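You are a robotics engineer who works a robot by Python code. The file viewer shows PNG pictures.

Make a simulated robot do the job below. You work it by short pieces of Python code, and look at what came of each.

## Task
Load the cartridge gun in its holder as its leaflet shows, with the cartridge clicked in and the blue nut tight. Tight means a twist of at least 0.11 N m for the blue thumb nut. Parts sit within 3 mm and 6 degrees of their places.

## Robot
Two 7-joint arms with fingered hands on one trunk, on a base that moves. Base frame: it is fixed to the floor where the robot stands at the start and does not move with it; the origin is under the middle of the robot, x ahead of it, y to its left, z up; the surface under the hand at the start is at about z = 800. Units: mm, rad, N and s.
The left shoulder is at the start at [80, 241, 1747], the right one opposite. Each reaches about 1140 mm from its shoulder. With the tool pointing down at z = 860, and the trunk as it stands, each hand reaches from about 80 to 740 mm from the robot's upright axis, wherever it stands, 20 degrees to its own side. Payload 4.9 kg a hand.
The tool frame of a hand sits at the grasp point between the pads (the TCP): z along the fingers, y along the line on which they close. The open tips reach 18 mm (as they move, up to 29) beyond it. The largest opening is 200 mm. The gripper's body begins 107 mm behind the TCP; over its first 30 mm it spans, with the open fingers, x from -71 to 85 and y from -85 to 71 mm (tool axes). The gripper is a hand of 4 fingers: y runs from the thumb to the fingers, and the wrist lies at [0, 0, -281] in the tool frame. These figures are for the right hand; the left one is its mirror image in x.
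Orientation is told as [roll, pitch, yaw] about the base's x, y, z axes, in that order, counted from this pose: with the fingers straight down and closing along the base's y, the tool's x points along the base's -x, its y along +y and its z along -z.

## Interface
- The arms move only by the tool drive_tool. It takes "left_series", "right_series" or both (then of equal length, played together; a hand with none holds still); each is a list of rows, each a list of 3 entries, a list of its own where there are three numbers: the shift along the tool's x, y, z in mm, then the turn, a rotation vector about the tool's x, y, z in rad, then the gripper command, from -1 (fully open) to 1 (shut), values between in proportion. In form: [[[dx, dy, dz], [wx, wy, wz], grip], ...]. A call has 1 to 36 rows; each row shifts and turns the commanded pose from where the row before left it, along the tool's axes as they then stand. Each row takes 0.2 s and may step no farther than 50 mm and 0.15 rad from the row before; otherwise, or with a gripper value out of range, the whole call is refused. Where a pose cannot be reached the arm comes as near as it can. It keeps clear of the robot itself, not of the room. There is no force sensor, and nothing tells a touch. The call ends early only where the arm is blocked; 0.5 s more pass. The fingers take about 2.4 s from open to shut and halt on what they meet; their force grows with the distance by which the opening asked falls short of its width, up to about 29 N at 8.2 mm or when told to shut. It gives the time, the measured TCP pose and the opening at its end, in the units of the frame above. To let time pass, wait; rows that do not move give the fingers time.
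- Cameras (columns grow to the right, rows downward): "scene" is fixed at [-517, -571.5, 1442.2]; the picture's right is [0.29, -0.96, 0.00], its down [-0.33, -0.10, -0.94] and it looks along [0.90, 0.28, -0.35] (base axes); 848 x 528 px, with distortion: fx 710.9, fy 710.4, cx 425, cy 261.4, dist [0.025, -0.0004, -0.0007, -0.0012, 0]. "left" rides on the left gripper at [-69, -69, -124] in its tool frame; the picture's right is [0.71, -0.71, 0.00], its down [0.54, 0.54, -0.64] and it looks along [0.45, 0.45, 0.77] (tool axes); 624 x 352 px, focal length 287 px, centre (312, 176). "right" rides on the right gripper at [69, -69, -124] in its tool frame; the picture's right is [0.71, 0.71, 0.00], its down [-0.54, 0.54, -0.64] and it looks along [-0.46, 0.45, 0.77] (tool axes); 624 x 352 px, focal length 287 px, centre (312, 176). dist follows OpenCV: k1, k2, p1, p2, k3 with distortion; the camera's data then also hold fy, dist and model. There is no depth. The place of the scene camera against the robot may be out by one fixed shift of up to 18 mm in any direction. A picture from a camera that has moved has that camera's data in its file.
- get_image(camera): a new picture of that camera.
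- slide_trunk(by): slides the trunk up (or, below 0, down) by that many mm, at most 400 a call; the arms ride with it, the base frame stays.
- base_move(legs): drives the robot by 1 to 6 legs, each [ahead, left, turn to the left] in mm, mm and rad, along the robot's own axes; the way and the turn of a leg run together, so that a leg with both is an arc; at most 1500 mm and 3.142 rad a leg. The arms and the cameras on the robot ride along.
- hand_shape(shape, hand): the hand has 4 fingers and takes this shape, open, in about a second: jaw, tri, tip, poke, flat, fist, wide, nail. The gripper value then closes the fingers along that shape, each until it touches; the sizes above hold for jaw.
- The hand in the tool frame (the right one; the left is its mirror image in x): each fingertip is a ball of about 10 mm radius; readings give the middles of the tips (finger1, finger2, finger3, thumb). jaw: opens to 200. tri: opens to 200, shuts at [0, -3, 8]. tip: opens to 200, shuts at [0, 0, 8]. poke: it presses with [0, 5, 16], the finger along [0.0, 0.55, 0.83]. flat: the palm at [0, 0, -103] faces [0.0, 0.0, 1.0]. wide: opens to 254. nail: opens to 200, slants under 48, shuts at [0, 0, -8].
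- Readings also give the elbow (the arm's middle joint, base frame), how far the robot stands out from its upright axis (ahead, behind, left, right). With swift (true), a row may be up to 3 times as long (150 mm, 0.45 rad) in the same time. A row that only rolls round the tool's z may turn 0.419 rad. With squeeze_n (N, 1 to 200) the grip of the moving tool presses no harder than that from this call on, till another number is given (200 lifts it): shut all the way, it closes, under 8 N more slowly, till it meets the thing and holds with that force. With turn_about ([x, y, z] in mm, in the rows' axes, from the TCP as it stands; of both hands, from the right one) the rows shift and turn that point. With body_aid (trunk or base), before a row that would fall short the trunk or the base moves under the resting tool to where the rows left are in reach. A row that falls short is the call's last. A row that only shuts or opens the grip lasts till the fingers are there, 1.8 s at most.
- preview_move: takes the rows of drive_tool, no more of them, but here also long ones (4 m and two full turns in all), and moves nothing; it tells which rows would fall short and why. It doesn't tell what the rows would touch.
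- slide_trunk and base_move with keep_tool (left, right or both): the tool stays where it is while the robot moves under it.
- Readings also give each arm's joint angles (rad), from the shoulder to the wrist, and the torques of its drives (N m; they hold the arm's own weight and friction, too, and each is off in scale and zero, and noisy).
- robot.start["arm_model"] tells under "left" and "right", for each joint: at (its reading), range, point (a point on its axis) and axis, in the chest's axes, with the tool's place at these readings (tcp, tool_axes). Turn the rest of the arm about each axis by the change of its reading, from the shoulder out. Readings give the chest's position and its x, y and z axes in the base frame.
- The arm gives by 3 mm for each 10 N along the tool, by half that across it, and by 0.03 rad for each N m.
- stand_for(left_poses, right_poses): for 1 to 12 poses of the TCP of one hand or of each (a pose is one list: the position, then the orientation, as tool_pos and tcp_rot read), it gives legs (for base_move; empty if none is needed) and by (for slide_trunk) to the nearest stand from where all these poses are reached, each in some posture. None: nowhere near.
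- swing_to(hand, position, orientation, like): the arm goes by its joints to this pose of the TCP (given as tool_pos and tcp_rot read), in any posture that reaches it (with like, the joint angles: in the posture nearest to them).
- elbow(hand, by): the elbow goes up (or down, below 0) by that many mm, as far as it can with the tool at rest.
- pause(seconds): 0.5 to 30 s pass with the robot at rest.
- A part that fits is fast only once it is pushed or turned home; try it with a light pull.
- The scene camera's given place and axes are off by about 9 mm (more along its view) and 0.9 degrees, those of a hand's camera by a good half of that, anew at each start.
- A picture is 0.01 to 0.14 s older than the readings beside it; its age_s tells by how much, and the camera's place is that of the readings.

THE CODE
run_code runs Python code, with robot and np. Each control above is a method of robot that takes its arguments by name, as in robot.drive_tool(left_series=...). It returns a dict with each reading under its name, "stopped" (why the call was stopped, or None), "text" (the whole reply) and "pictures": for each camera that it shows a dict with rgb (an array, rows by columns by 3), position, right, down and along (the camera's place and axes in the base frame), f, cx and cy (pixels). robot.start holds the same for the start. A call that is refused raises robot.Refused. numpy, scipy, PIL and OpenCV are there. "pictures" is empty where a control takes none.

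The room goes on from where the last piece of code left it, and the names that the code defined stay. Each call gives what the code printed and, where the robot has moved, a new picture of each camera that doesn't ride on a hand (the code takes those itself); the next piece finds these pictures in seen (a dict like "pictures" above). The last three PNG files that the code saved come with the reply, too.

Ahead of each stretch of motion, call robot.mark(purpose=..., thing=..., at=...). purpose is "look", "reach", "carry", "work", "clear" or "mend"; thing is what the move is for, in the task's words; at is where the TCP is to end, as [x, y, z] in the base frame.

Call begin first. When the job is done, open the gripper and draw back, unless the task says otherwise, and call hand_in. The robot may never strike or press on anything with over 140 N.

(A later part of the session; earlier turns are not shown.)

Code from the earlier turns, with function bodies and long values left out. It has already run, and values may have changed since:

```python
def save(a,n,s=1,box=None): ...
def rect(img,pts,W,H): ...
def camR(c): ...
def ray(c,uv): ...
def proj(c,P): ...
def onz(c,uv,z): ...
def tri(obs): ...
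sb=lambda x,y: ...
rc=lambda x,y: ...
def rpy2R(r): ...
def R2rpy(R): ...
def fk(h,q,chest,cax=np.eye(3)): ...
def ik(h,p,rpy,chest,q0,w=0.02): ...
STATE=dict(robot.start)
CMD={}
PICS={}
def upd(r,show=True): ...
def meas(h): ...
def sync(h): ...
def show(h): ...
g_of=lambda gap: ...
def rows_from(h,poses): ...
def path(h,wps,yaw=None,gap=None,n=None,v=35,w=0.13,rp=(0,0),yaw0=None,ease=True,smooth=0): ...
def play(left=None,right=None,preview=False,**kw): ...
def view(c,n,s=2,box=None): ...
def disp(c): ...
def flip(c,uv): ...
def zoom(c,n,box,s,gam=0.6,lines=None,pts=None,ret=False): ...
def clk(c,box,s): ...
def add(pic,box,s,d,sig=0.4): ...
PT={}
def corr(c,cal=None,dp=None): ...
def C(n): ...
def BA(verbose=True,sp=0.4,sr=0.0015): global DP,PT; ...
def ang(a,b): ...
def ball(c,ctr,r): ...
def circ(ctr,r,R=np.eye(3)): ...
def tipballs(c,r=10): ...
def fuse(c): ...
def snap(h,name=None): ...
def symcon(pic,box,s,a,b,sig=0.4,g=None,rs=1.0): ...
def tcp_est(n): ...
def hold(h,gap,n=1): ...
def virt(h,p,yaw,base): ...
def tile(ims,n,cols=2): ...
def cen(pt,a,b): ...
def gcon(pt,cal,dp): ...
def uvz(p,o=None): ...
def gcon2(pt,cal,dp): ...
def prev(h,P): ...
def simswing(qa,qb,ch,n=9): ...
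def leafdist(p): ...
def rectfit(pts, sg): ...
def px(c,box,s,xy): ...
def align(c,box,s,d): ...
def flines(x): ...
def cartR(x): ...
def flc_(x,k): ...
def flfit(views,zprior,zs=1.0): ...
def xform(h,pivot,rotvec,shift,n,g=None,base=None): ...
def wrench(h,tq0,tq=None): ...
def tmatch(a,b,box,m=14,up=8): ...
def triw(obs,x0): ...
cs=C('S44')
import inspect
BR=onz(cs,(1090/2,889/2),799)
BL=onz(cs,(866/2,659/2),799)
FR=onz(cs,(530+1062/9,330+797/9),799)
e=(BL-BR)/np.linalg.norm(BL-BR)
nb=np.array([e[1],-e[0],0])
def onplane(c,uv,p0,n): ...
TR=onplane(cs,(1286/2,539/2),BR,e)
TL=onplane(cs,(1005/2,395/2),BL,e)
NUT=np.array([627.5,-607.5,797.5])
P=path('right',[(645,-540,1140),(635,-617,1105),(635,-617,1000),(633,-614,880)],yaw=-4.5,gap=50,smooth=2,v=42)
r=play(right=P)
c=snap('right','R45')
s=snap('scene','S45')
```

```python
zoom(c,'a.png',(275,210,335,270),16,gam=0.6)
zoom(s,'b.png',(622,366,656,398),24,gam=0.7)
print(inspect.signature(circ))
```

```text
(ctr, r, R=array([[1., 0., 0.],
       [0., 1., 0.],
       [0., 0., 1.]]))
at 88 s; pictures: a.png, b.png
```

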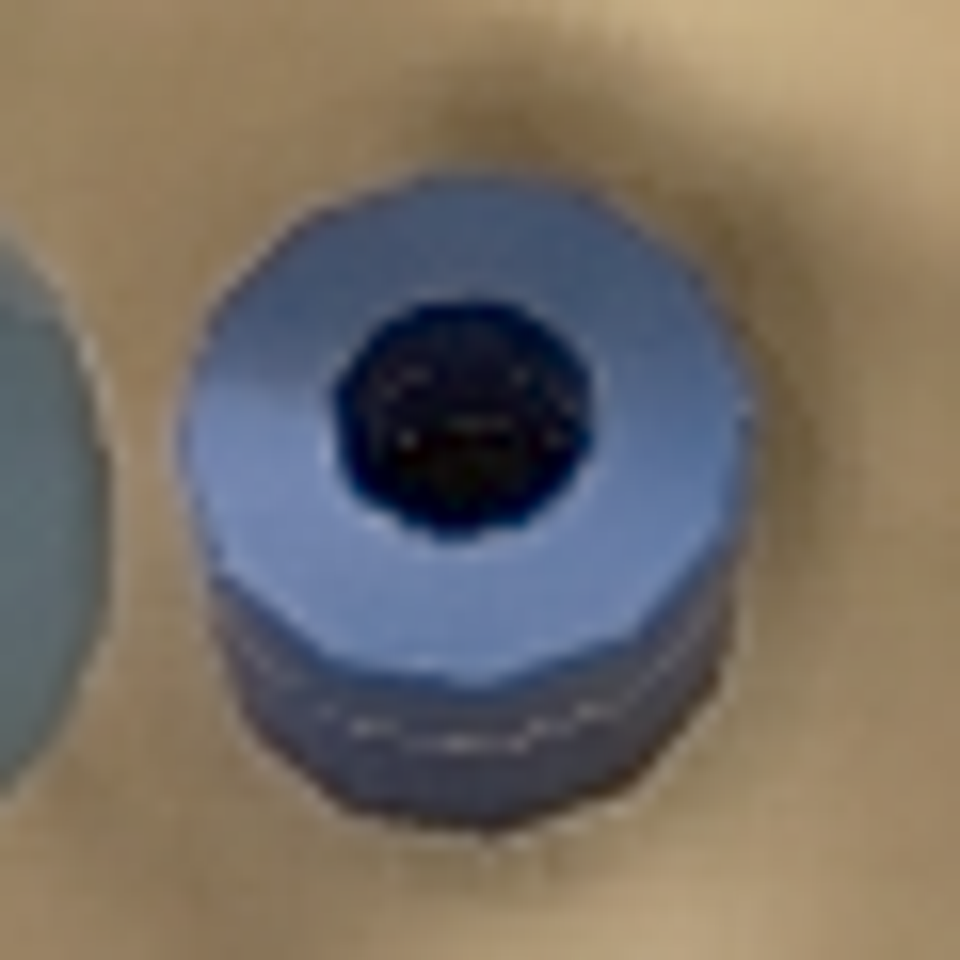

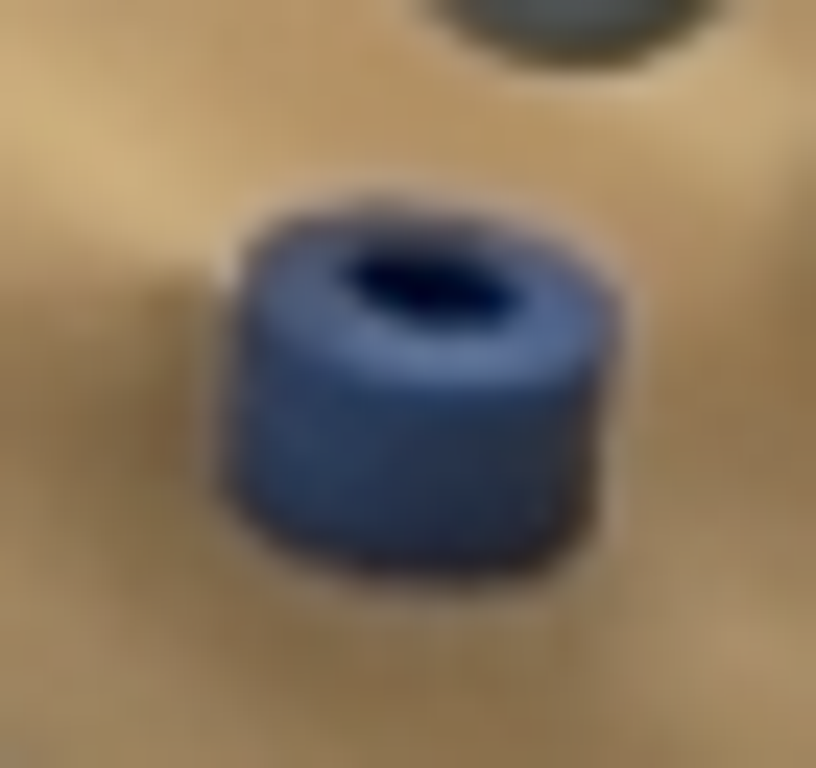

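```python
cr=C('R45')
for z in (813,815,817): print(z,onz(cr,flip(c,(275+466/16,210+421/16)),z),onz(C('S45'),(622+430/24,366+290/24),z))
add('R45',(275,210),16,{'nuttop':(466,421)});add('S45',(622,366),24,{'nuttop':(430,290)})
try:
    BA(verbose=['nuttop','ntip','ctip','cneck'],sp=0.8,sr=0.002)
except Exception as ex:
    import traceback;traceback.print_exc()
```

```text
813 [ 635.2 -605.   813. ] [ 630.49 -607.28  813.  ]
815 [ 634.44 -605.76  815.  ] [ 626.88 -607.17  815.  ]
817 [ 633.68 -606.52  817.  ] [ 623.26 -607.06  817.  ]
cost 122.17993579123879 850
left [-4.33  1.33  8.52] [-0.06  0.3   0.52] sd [0.28 0.99 1.11] [0.1  0.08 0.08]
right [-1.51  2.78 -3.66] [ 0.04  0.38 -0.17] sd [0.3  0.97 1.07] [0.08 0.08 0.08]
scene [ 6.37 -3.04 14.29] [-0.29 -0.12  0.56] sd [2.86 3.65 2.8 ] [0.14 0.12 0.13]
cneck [ 673.54 -157.72 1003.3 ] sd [0.6  0.35 1.56]
ctip [ 673.54 -157.69 1011.36] sd [0.59 0.35 1.48]
ntip [ 674.62 -158.34 1091.24] sd [1.18 0.52 1.7 ]
nuttop [ 635.24 -605.65  812.12] sd [1.35 1.08 2.36]
  resid L7 gunNL [0.11 0.96]
at 88 s; pictures: none, as the robot has not moved
```

```python
te,_=tcp_est('R45');print(te,PICS['R45']['tcp'][0])
nt=onz(C('R45'),flip(c,(275+466/16,210+421/16)),813.5);print(nt)
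tgt=CMD['right'][0]+(np.array([nt[0],nt[1],817.0])-te);print(tgt)
TQ0=np.array(STATE['right_joint torques'])
P=path('right',[(tgt[0],tgt[1],850),tgt],gap=44,smooth=1,n=5)
r=play(right=P)
print(wrench('right',TQ0))
c=snap('right','R46');s=snap('scene','S46')
zoom(c,'a.png',(232,120,392,260),7,gam=0.6)
zoom(s,'b.png',(590,335,690,415),12,gam=0.7)
```

```text
[ 633.5  -615.07  880.74] [ 633.67 -614.31  881.03]
[ 634.75 -606.08  813.5 ]
[ 634.25 -605.01  816.26]
right t 89.3 pos [633.8, -604.7, 818.7] rot [0.003, 0.004, -0.079] gap 45.7 
  tips [[29.7, -0.2, 7.4], [-0.1, 31.6, 7.5], [-30.9, -0.6, 6.7], [-0.1, -30.9, 6.7]] 
  q [0.065, 0.808, 1.41, 0.88, -0.866, -1.213, -2.505] tq [-0.45, 27.08, -5.9, 6.91, 0.15, 0.0, -0.02] elbow [404.2, -299.0, 1270.1] chest [6.4, -0.5, 1576.3]
  cmd [ 634.25 -605.01  816.26] [0.0, 0.0, -0.0785]
[-3.28  3.15 -6.56 -0.77 -1.35  0.07]
at 89 s; pictures: scene, a.png, b.png
```

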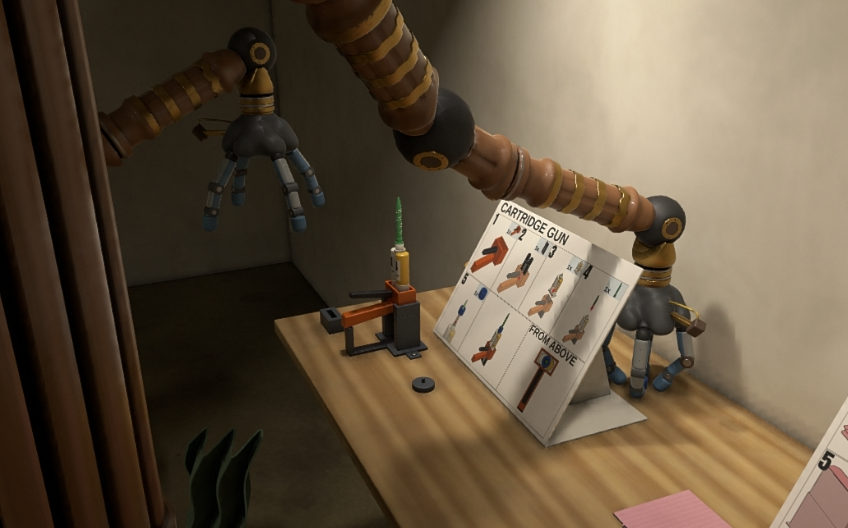

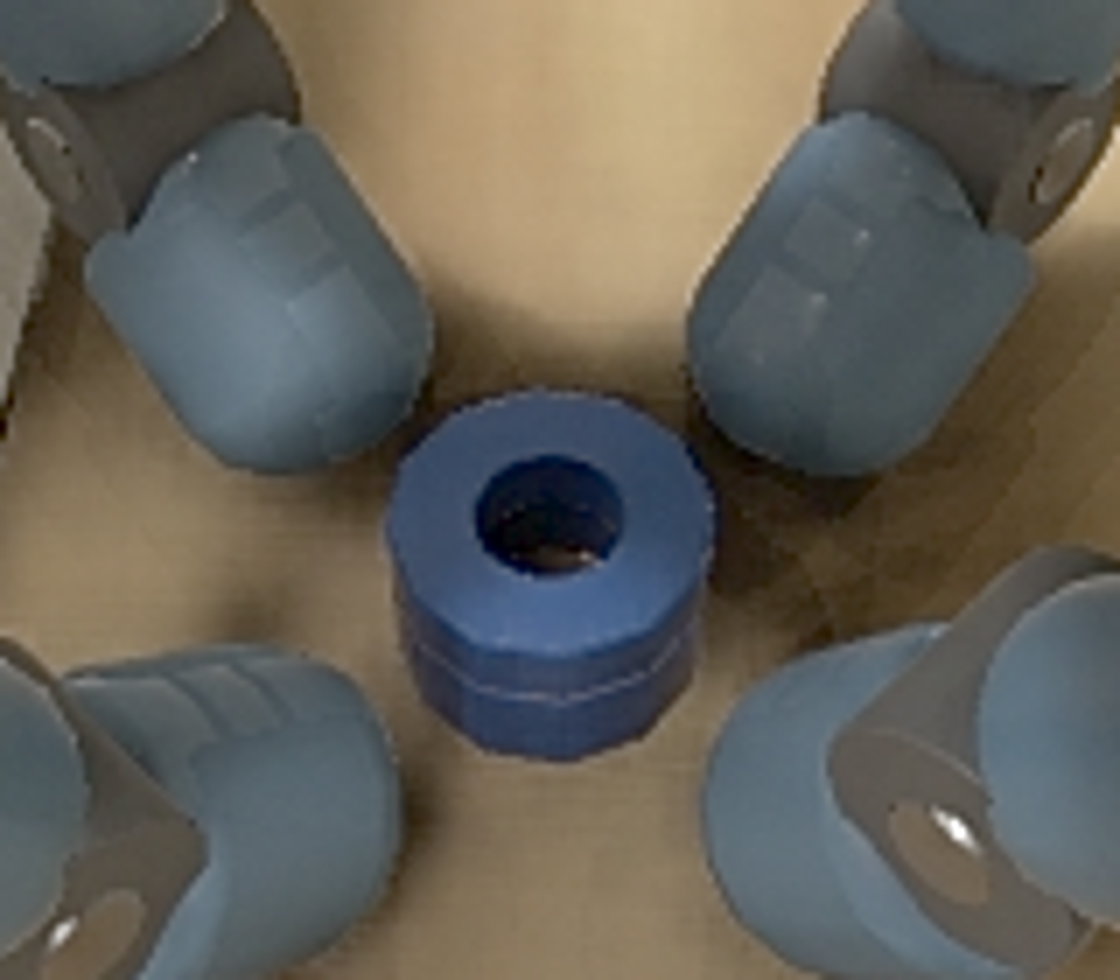

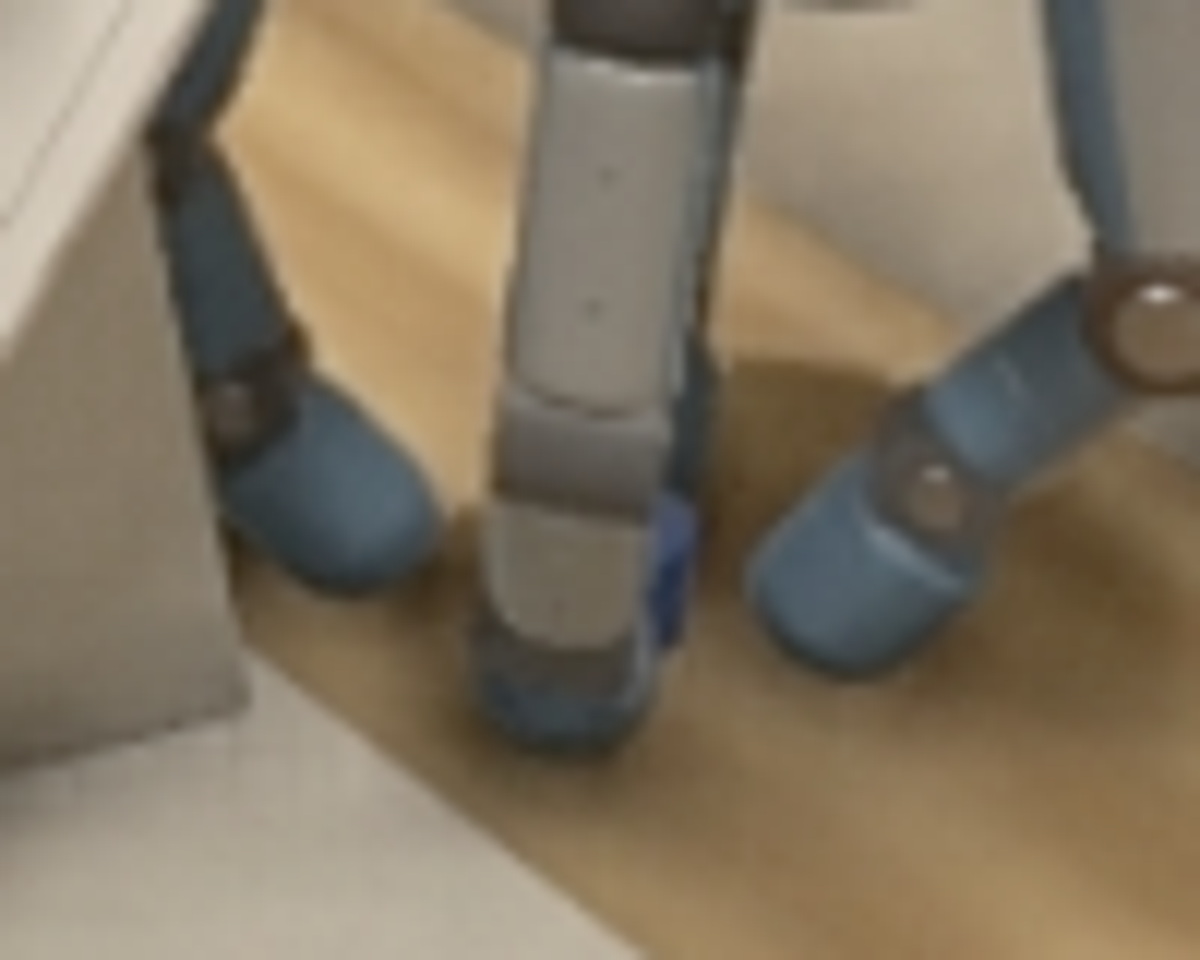

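```python
add('R46',(232,120),7,{'nuttop':(550,516)})
BA(verbose=['nuttop'],sp=0.8,sr=0.002)
te,Re=tcp_est('R46');print(te, 'nut in tool',Re.T@(PT['nuttop']-te))
cr=C('R46')
ls=[circ(PT['nuttop'],13),circ(PT['nuttop'],6),circ(PT['nuttop']-[0,0,16],13)]
zoom(cr,'a.png',(272,160,352,240),12,gam=0.6,lines=ls)
A=PICS['S45']['rgb'].astype(float);B=PICS['S46']['rgb'].astype(float)
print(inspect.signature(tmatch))
print(tmatch(PICS['S44'],PICS['S46'],(500,200,540,225),4),tmatch(PICS['S44'],PICS['S46'],(520,350,570,410),4))
```

```text
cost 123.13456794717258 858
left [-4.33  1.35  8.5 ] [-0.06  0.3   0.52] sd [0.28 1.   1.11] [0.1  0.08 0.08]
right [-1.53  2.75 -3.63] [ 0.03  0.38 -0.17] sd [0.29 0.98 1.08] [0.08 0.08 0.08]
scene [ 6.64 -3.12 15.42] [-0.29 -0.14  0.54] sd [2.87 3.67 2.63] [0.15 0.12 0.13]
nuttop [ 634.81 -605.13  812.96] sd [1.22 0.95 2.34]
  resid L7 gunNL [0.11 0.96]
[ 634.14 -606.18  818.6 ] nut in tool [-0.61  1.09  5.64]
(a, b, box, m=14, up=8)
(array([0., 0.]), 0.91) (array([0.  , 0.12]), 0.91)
at 89 s; pictures: a.png
```

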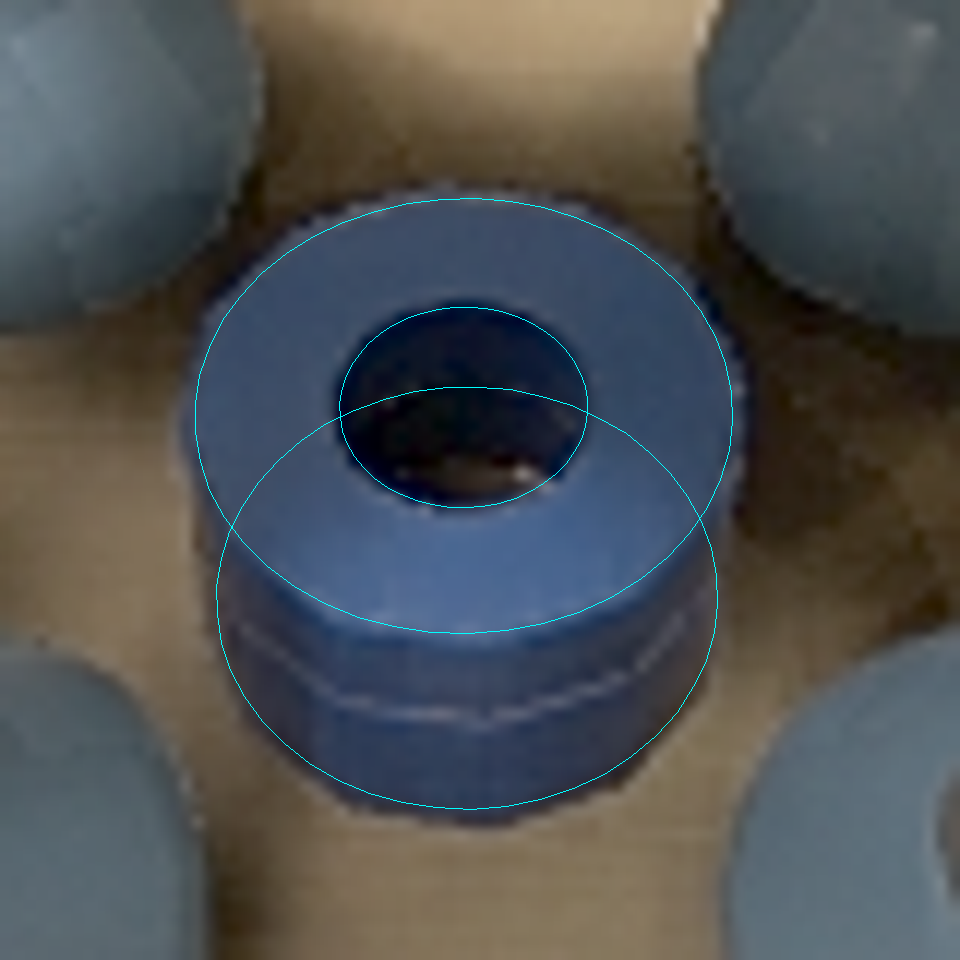

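```python
p,R=CMD['right'];p2=p+np.array([0.3,0.3,2.2])
r=play(right=[(p2,R,g_of(40)),(p2,R,g_of(26)),(p2,R,1.0),(p2,R,1.0)],squeeze_n=12)
print(wrench('right',TQ0))
c=snap('right','R47');s=snap('scene','S47')
zoom(c,'a.png',(232,120,392,260),7,gam=0.6)
zoom(s,'b.png',(590,335,690,415),12,gam=0.7)
```

```text
right t 90.6 pos [635.5, -605.2, 819.1] rot [0.004, 0.002, -0.077] gap 38.7 
  tips [[19.9, 0.1, 3.1], [0.2, 19.1, 3.8], [-20.9, 0.4, 4.3], [-0.6, -22.2, 4.8]] 
  q [0.058, 0.806, 1.412, 0.888, -0.859, -1.216, -2.512] tq [0.04, 32.11, -7.84, 8.67, 0.0, -0.14, 0.01] elbow [402.2, -301.3, 1267.2] chest [7.8, -0.8, 1576.7]
  cmd [ 634.55 -604.71  818.46] [0.0, 0.0, -0.0785]
[-0.62  0.53  0.14  0.   -0.38  0.04]
at 91 s; pictures: scene, a.png, b.png
```

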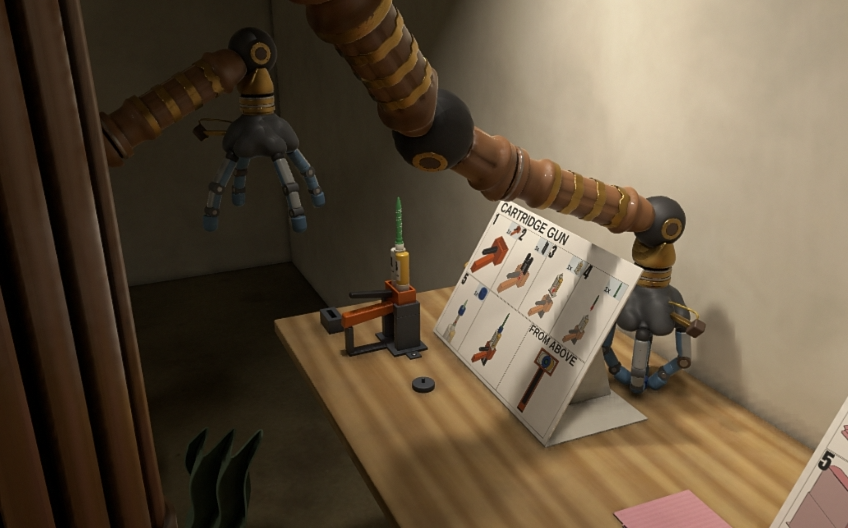

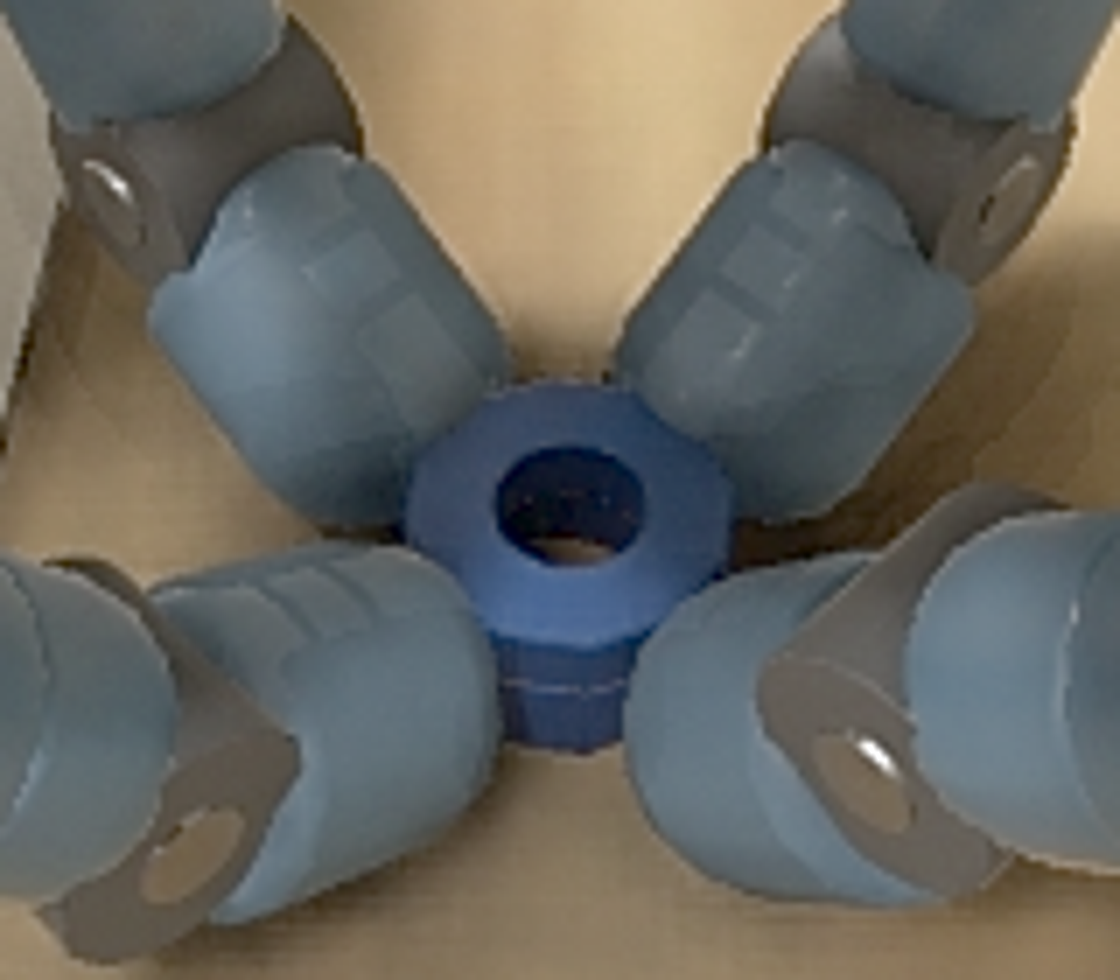

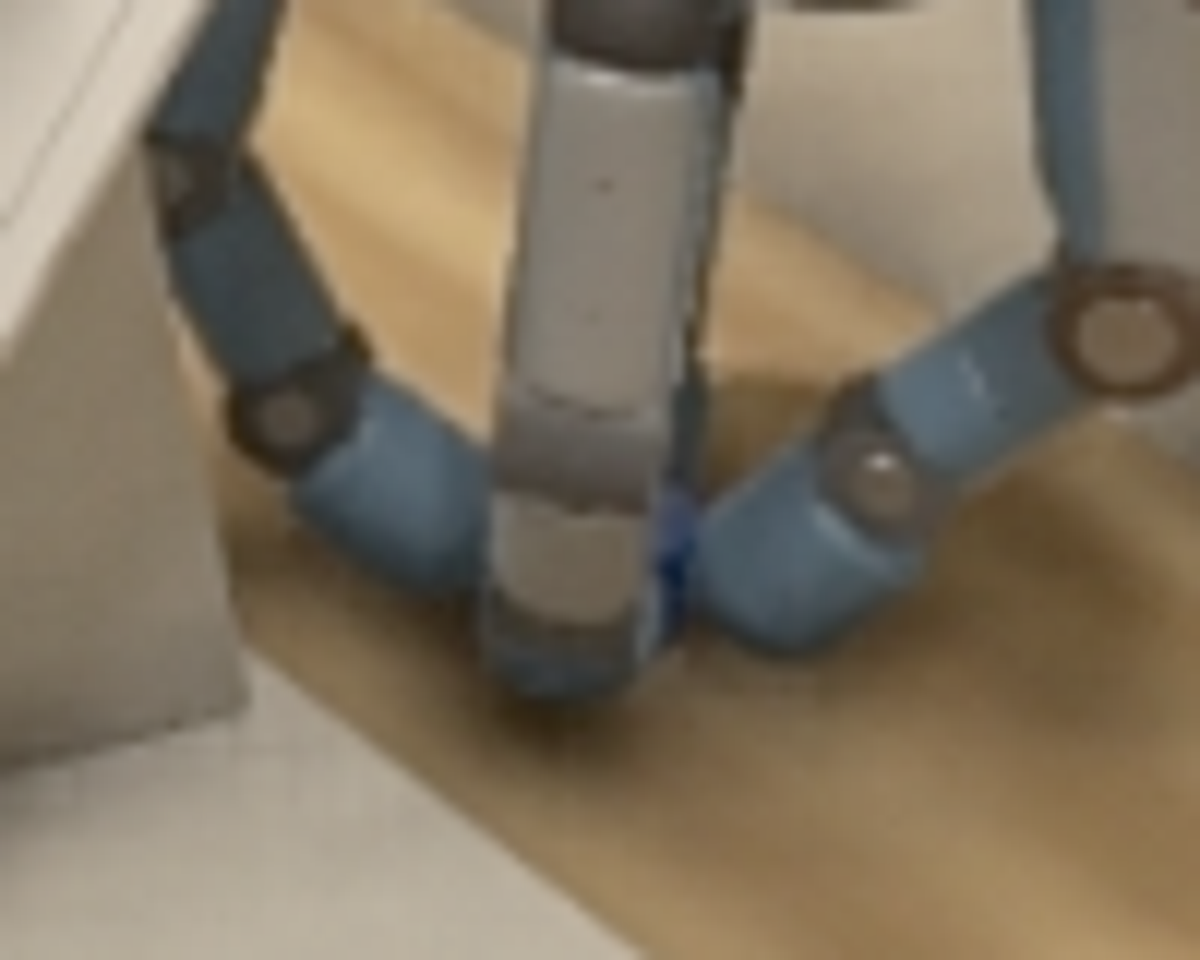

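```python
def nut_in_tool(name,uvdisp,ctr=None):
    c=C(name);te,Re=tcp_est(name)
    uv=flip(PICS[name],uvdisp)
    a=Re.T@(onz(c,uv,te[2]+20)-te);b=Re.T@(onz(c,uv,te[2]-20)-te)
    for z in (-4,-2,0,2,4,6):
        print(z,np.round(a+(b-a)*(z-a[2])/(b[2]-a[2]),2))
    return te,Re
te,Re=nut_in_tool('R47',(232+570/7,120+507/7))
tips=np.array(STATE['right_fingertips']);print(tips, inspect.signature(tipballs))
cr=C('R47')
def ball(c,p,r=10):
    d=p-np.array(c['position']);d/=np.linalg.norm(d);a=np.cross(d,[0,0,1]);a/=np.linalg.norm(a);b=np.cross(d,a)
    return np.array([p+r*(np.cos(t)*a+np.sin(t)*b) for t in np.linspace(0,2*np.pi,40)])
zoom(cr,'a.png',(262,140,362,260),9,gam=0.6,lines=[ball(cr,te+Re@t) for t in tips])
```

```text
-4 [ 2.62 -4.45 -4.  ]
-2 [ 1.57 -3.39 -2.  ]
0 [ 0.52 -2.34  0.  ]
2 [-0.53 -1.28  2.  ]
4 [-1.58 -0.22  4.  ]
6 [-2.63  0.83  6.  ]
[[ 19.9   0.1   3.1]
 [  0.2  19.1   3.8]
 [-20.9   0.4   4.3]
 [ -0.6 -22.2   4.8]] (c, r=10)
at 91 s; pictures: a.png
```

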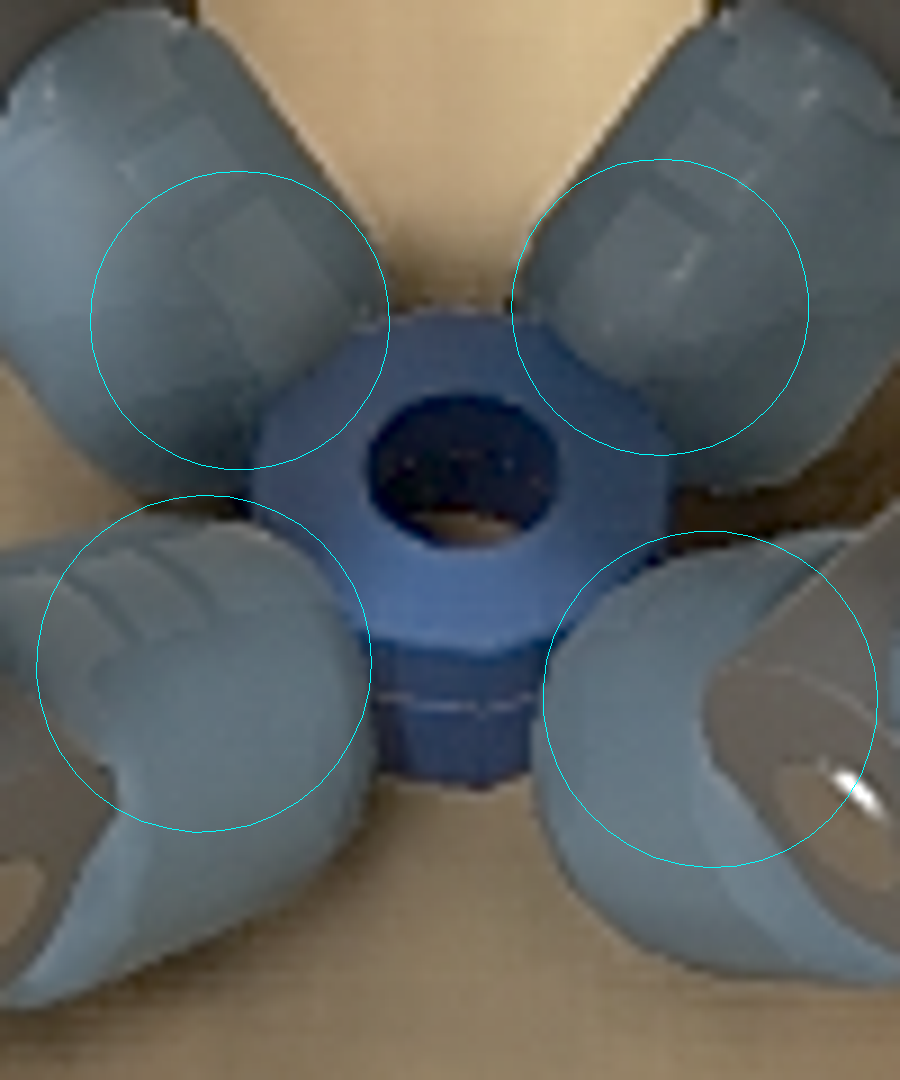

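```python
robot.mark(purpose='carry',thing='blue nut',at=[674,-158,1014])
p,R=CMD['right']
r=play(right=path('right',[p+[0.5,-1,24]],n=3))
c=snap('right','R48');s=snap('scene','S48')
print(tmatch(PICS['R47'],PICS['R48'],(298,178,328,206),6))
zoom(c,'a.png',(232,120,392,260),7,gam=0.6)
zoom(s,'b.png',(590,325,690,405),12,gam=0.7)
```

```text
right t 91.5 pos [634.1, -605.1, 841.8] rot [0.004, 0.002, -0.077] gap 38.2 
  tips [[19.9, 0.1, 3.1], [0.2, 19.1, 3.8], [-20.9, 0.4, 4.3], [-0.6, -22.2, 4.8]] 
  q [0.012, 0.82, 1.435, 0.977, -0.857, -1.267, -2.545] tq [0.45, 31.25, -8.86, 8.61, -0.13, -0.05, 0.08] elbow [408.6, -283.7, 1275.6] chest [7.7, -0.5, 1576.8]
  cmd [ 635.05 -605.71  842.46] [0.0, 0.0, -0.0785]
(array([0., 0.]), 0.97)
at 92 s; pictures: scene, a.png, b.png
```

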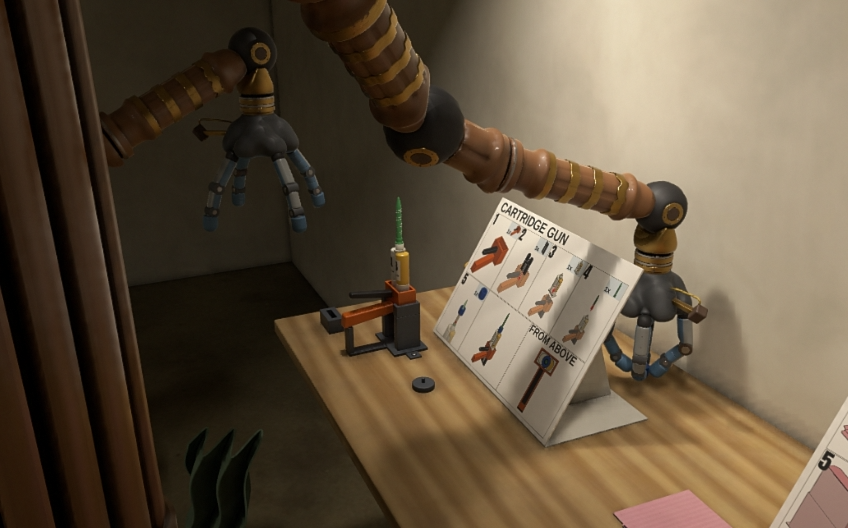

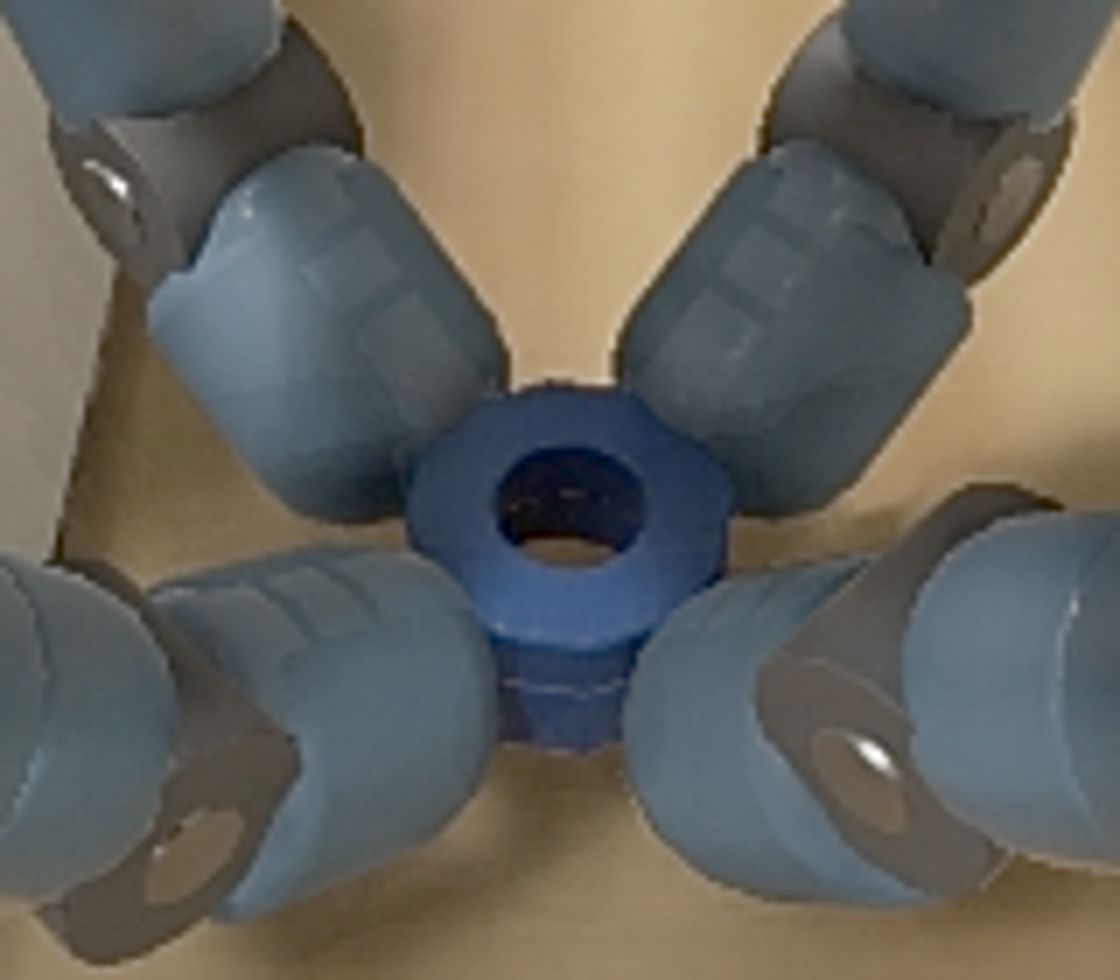

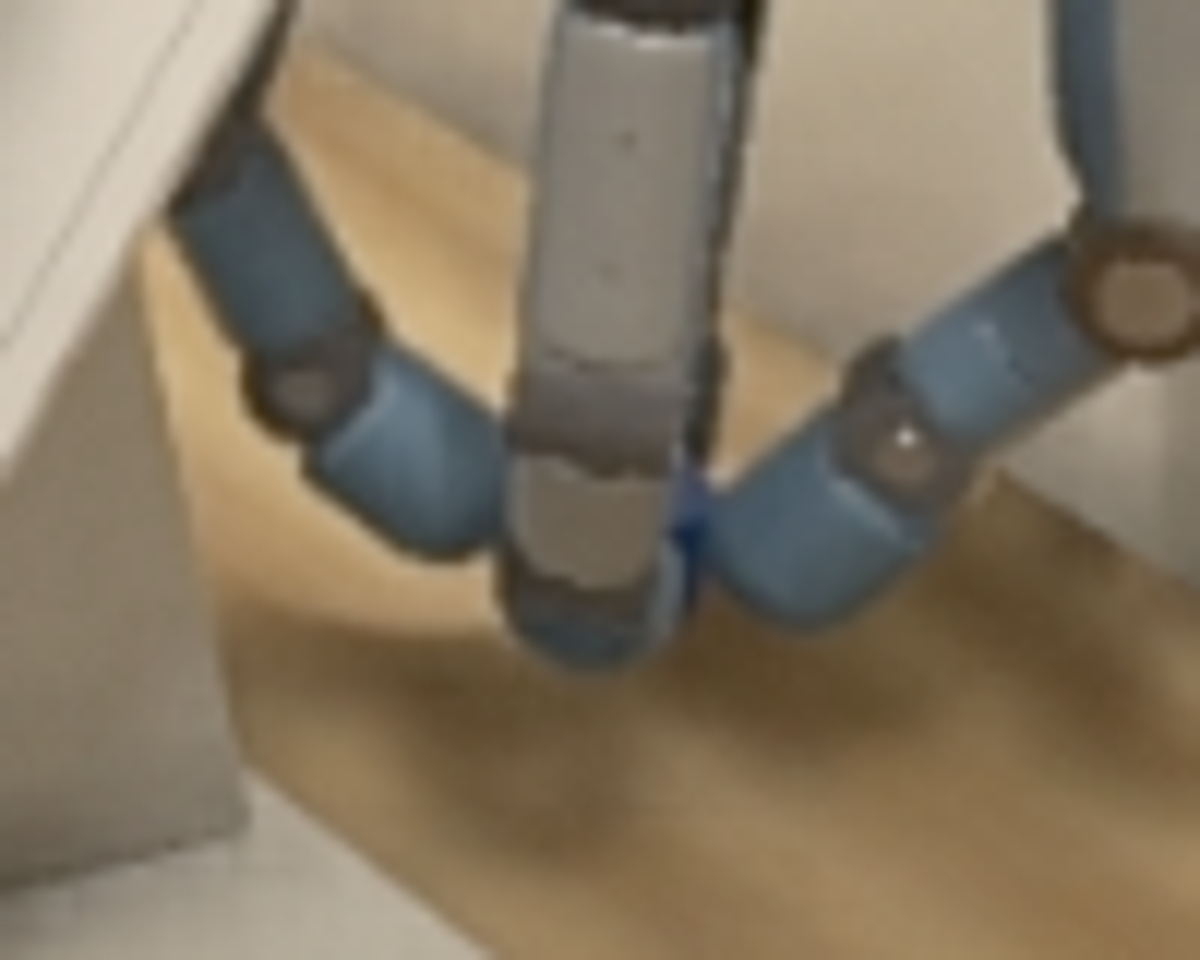

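```python
NOFF=np.array([-0.5,-1.3,2.0]) # nut top centre in tool frame
def tcp_for(xy,z,yaw):
    R=rpy2R([0,0,np.radians(yaw)]);o=R@np.array([NOFF[0],NOFF[1],0]);return np.array([xy[0]-o[0],xy[1]-o[1],z])
print(PT['ntip'],PT['cneck'])
goal=tcp_for((673.8,-158.3),1126,40);print(goal)
P=path('right',[(636,-612,900),(636,-613,1105),(645,-540,1142),(671,-215,1145),goal],yaw=40,smooth=2,v=40)
n=len(P);P2=[]
for i,(p,R,g) in enumerate(P):
    u=np.clip((i+1-0.42*n)/(0.58*n),0,1);u=3*u*u-2*u**3
    P2.append((p,rpy2R([0,0,np.radians(-4.5+44.5*u)]),g))
for p,R,g in P2: print(np.round(p),round(float((p-BR)@nb)),round(np.degrees(R2rpy(R)[2])))
Q=P2+[(tcp_for((673.8,-158.3),1012,40),rpy2R([0,0,np.radians(40)]),1.0)]+[(tcp_for((673.8,-158.3),1010,y),rpy2R([0,0,np.radians(y)]),1.0) for y in (-40,-120,-200,-280)]
print(len(Q));r=play(right=Q,preview=True)
```

```text
[ 674.61 -158.31 1091.21] [ 673.55 -157.69 1003.35]
[ 672.58 -157.63 1126.  ]
[ 635. -607.  857.] 243 -5
[ 636. -609.  875.] 245 -5
[ 636. -611.  897.] 246 -5
[ 636. -611.  922.] 247 -5
[ 636. -612.  950.] 248 -5
[ 636. -612.  981.] 248 -5
[ 636. -613. 1014.] 248 -5
[ 636. -610. 1049.] 246 -5
[ 637. -603. 1085.] 242 -5
[ 639. -586. 1118.] 230 -5
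[ 643. -551. 1132.] 205 -4
[ 647. -513. 1137.] 178 -2
[ 650. -474. 1141.] 151 1
[ 653. -436. 1142.] 123 4
[ 656. -399. 1143.] 96 8
[ 659. -362. 1144.] 70 13
[ 662. -327. 1144.] 45 18
[ 665. -294. 1143.] 21 22
[ 667. -263. 1143.] -1 27
[ 669. -235. 1142.] -21 31
[ 671. -210. 1139.] -40 35
[ 672. -188. 1136.] -56 38
[ 672. -171. 1130.] -69 39
[ 673. -158. 1126.] -79 40
29
every row is in reach
right fingertips at the last pose, as now bent (base frame): [[669.0, -178.0, 1006.0], [654.0, -155.0, 1006.0], [676.0, -138.0, 1005.0], [694.0, -162.0, 1004.0]]
at 92 s; pictures: scene
```

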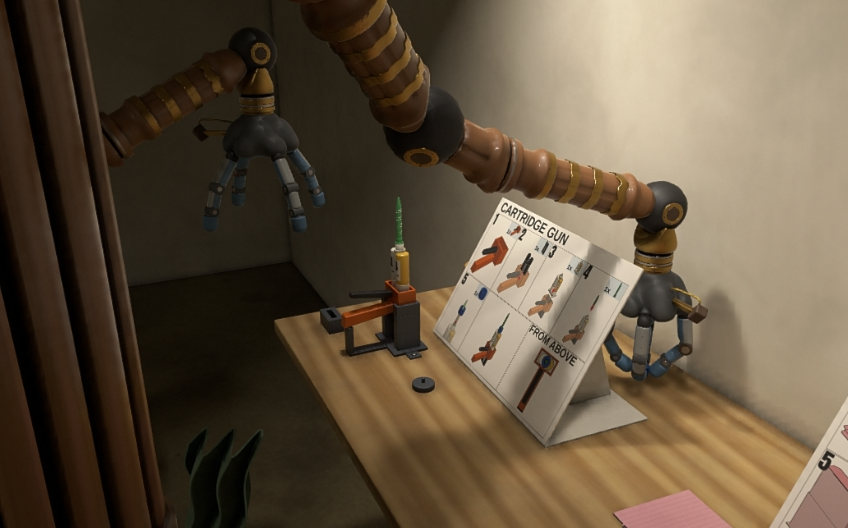

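```python
r=play(right=P2)
c=snap('right','R49');s=snap('scene','S49');l=snap('left','L49')
print(tmatch(PICS['R47'],PICS['R49'],(298,178,328,206),6))
view(c,'c.png',2)
zoom(c,'a.png',(262,160,362,290),8,gam=0.6)
zoom(s,'b.png',(365,160,435,270),10,gam=0.7)
```

```text
right t 97.4 pos [673.1, -158.0, 1125.6] rot [-0.001, 0.001, 0.695] gap 37.5 
  tips [[19.7, 1.4, 4.1], [0.3, 19.5, 4.9], [-20.9, 0.4, 4.3], [-0.6, -22.2, 4.8]] 
  q [-0.981, 0.913, 1.332, 1.747, -0.93, -1.864, -2.85] tq [-0.15, 27.22, -11.28, 8.93, -0.05, -0.01, 0.03] elbow [312.9, 34.5, 1311.3] chest [6.2, 1.1, 1577.1]
  cmd [ 672.58 -157.63 1126.  ] [0.0, 0.0, 0.6981]
(array([ 0.38, -4.12]), 0.39)
at 97 s; pictures: scene, c.png, a.png, b.png
```

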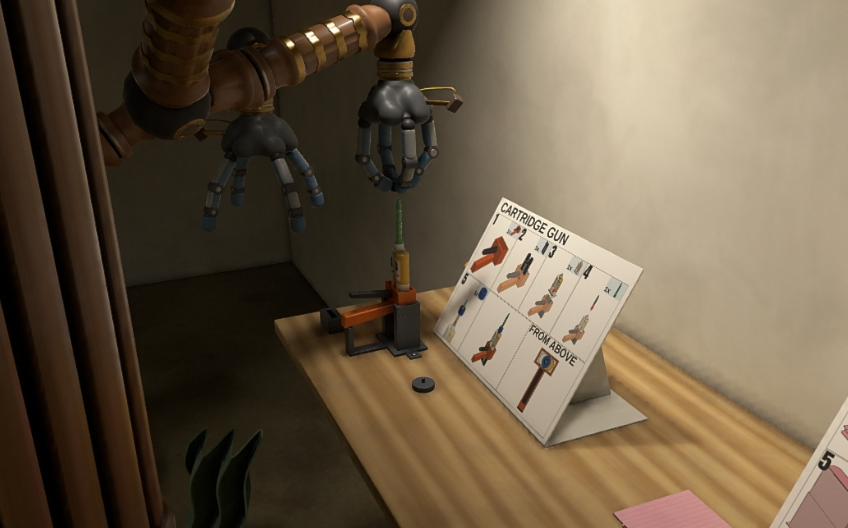

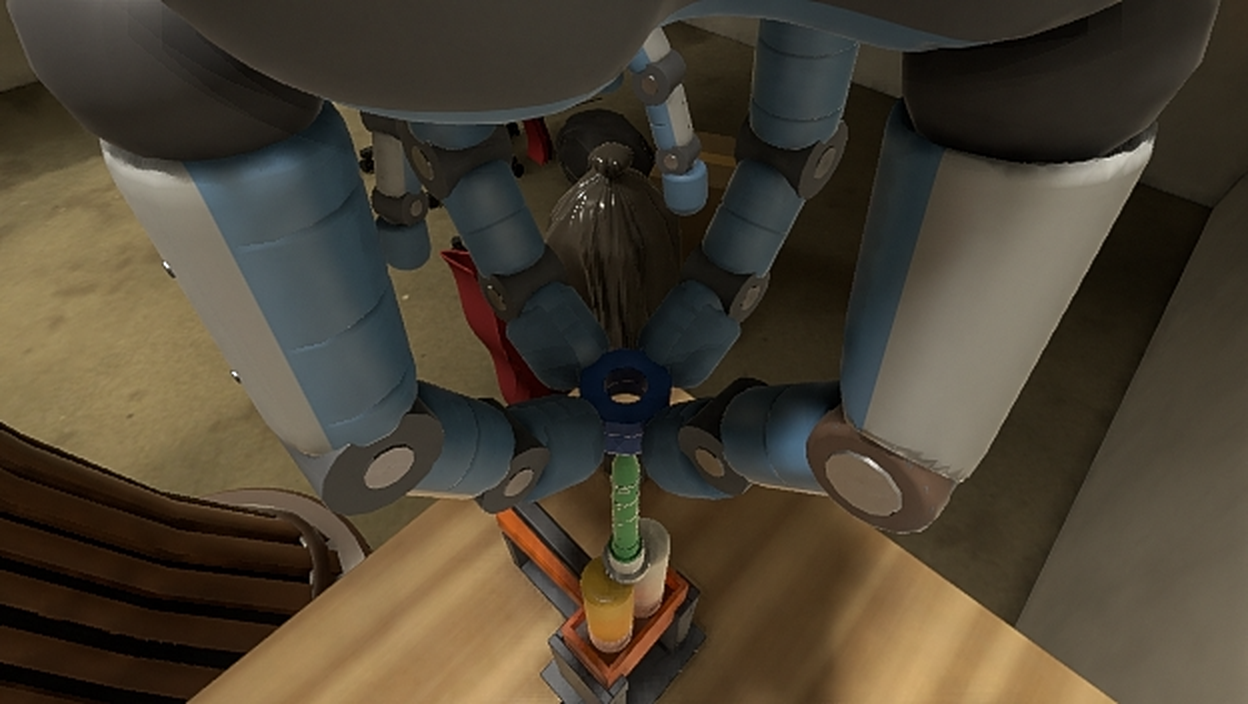

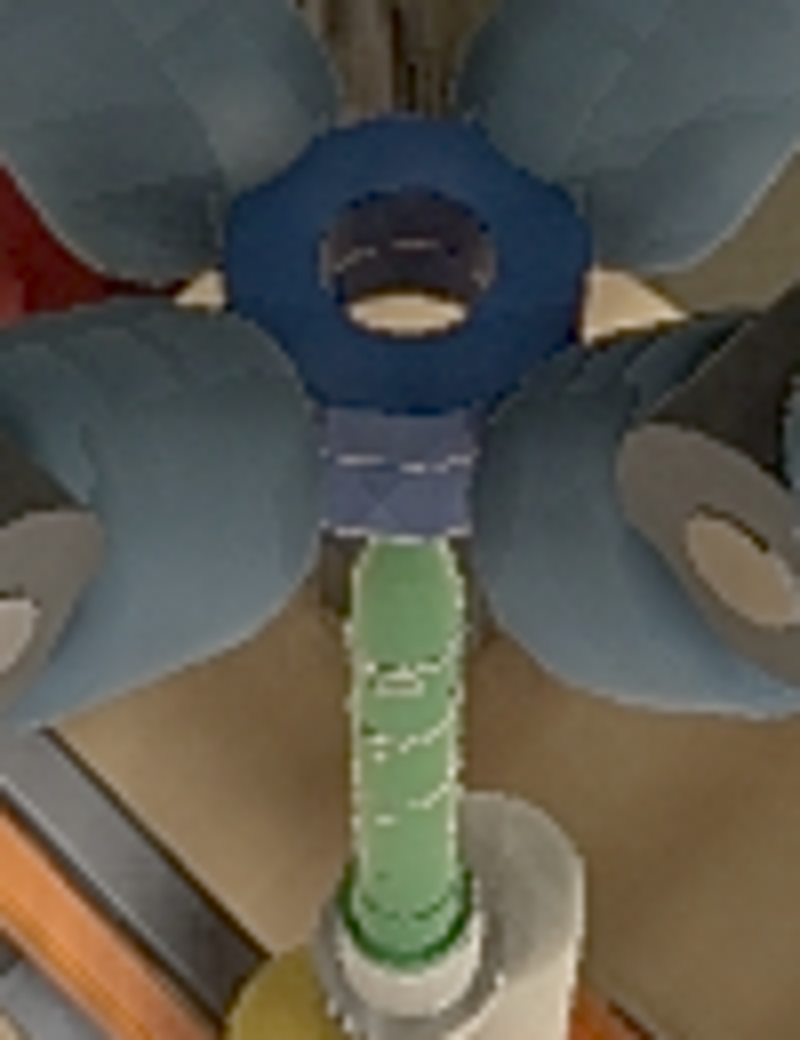

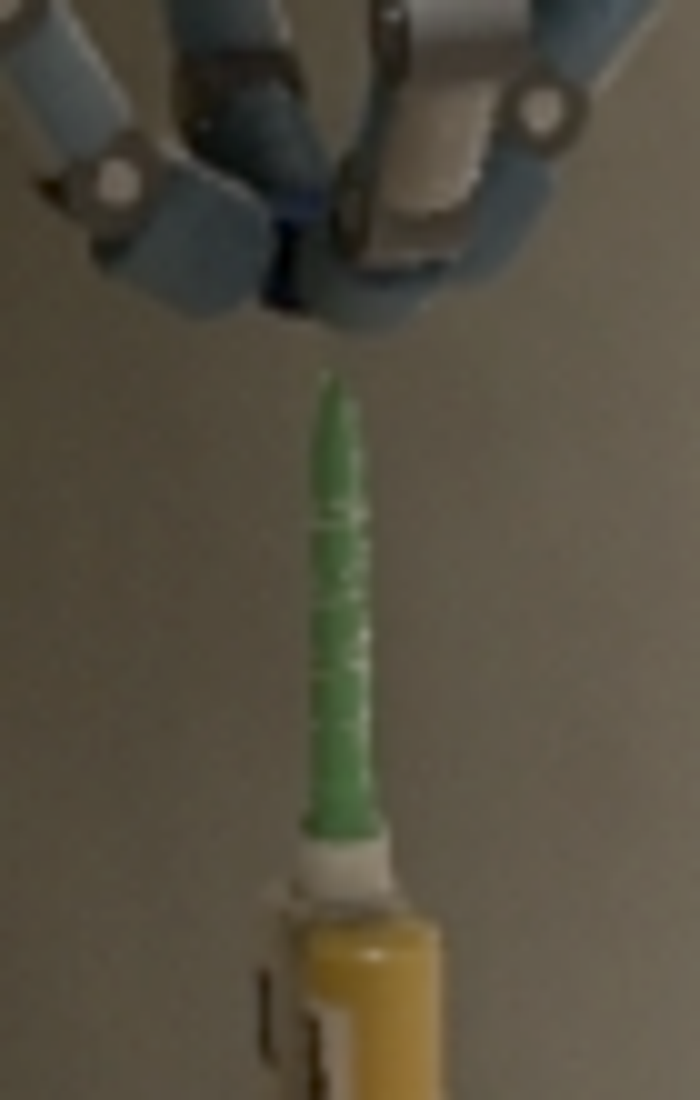

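```python
te,Re=nut_in_tool('R49',(262+409/8,160+263/8));print(te,Re[:,2])
def nutlines(te,Re,off=None):
    off=NOFF if off is None else off
    t=te+Re@off;b=te+Re@(off+[0,0,16.5]);return [circ(t,13.4,Re),circ(t,6,Re),circ(b,13.4,Re)]
def nozlines():
    a=PT['cneck'];b=PT['ntip'];return [circ(a,7.25),circ(a-[0,0,10],10),np.array([a,b])]+[circ(a+(b-a)*u,5) for u in (0.3,0.55,0.8)]
zoom(C('R49'),'a.png',(282,170,346,300),9,gam=0.6,lines=nutlines(te,Re)+nozlines())
zoom(C('S49'),'b.png',(378,170,420,255),14,gam=0.5,lines=nutlines(te,Re)+nozlines())
```

```text
-4 [ 2.95 -4.55 -4.  ]
-2 [ 1.91 -3.49 -2.  ]
0 [ 0.86 -2.44  0.  ]
2 [-0.18 -1.38  2.  ]
4 [-1.23 -0.33  4.  ]
6 [-2.28  0.73  6.  ]
[ 672.91 -157.76 1125.31] [-0. -0. -1.]
at 97 s; pictures: a.png, b.png
```

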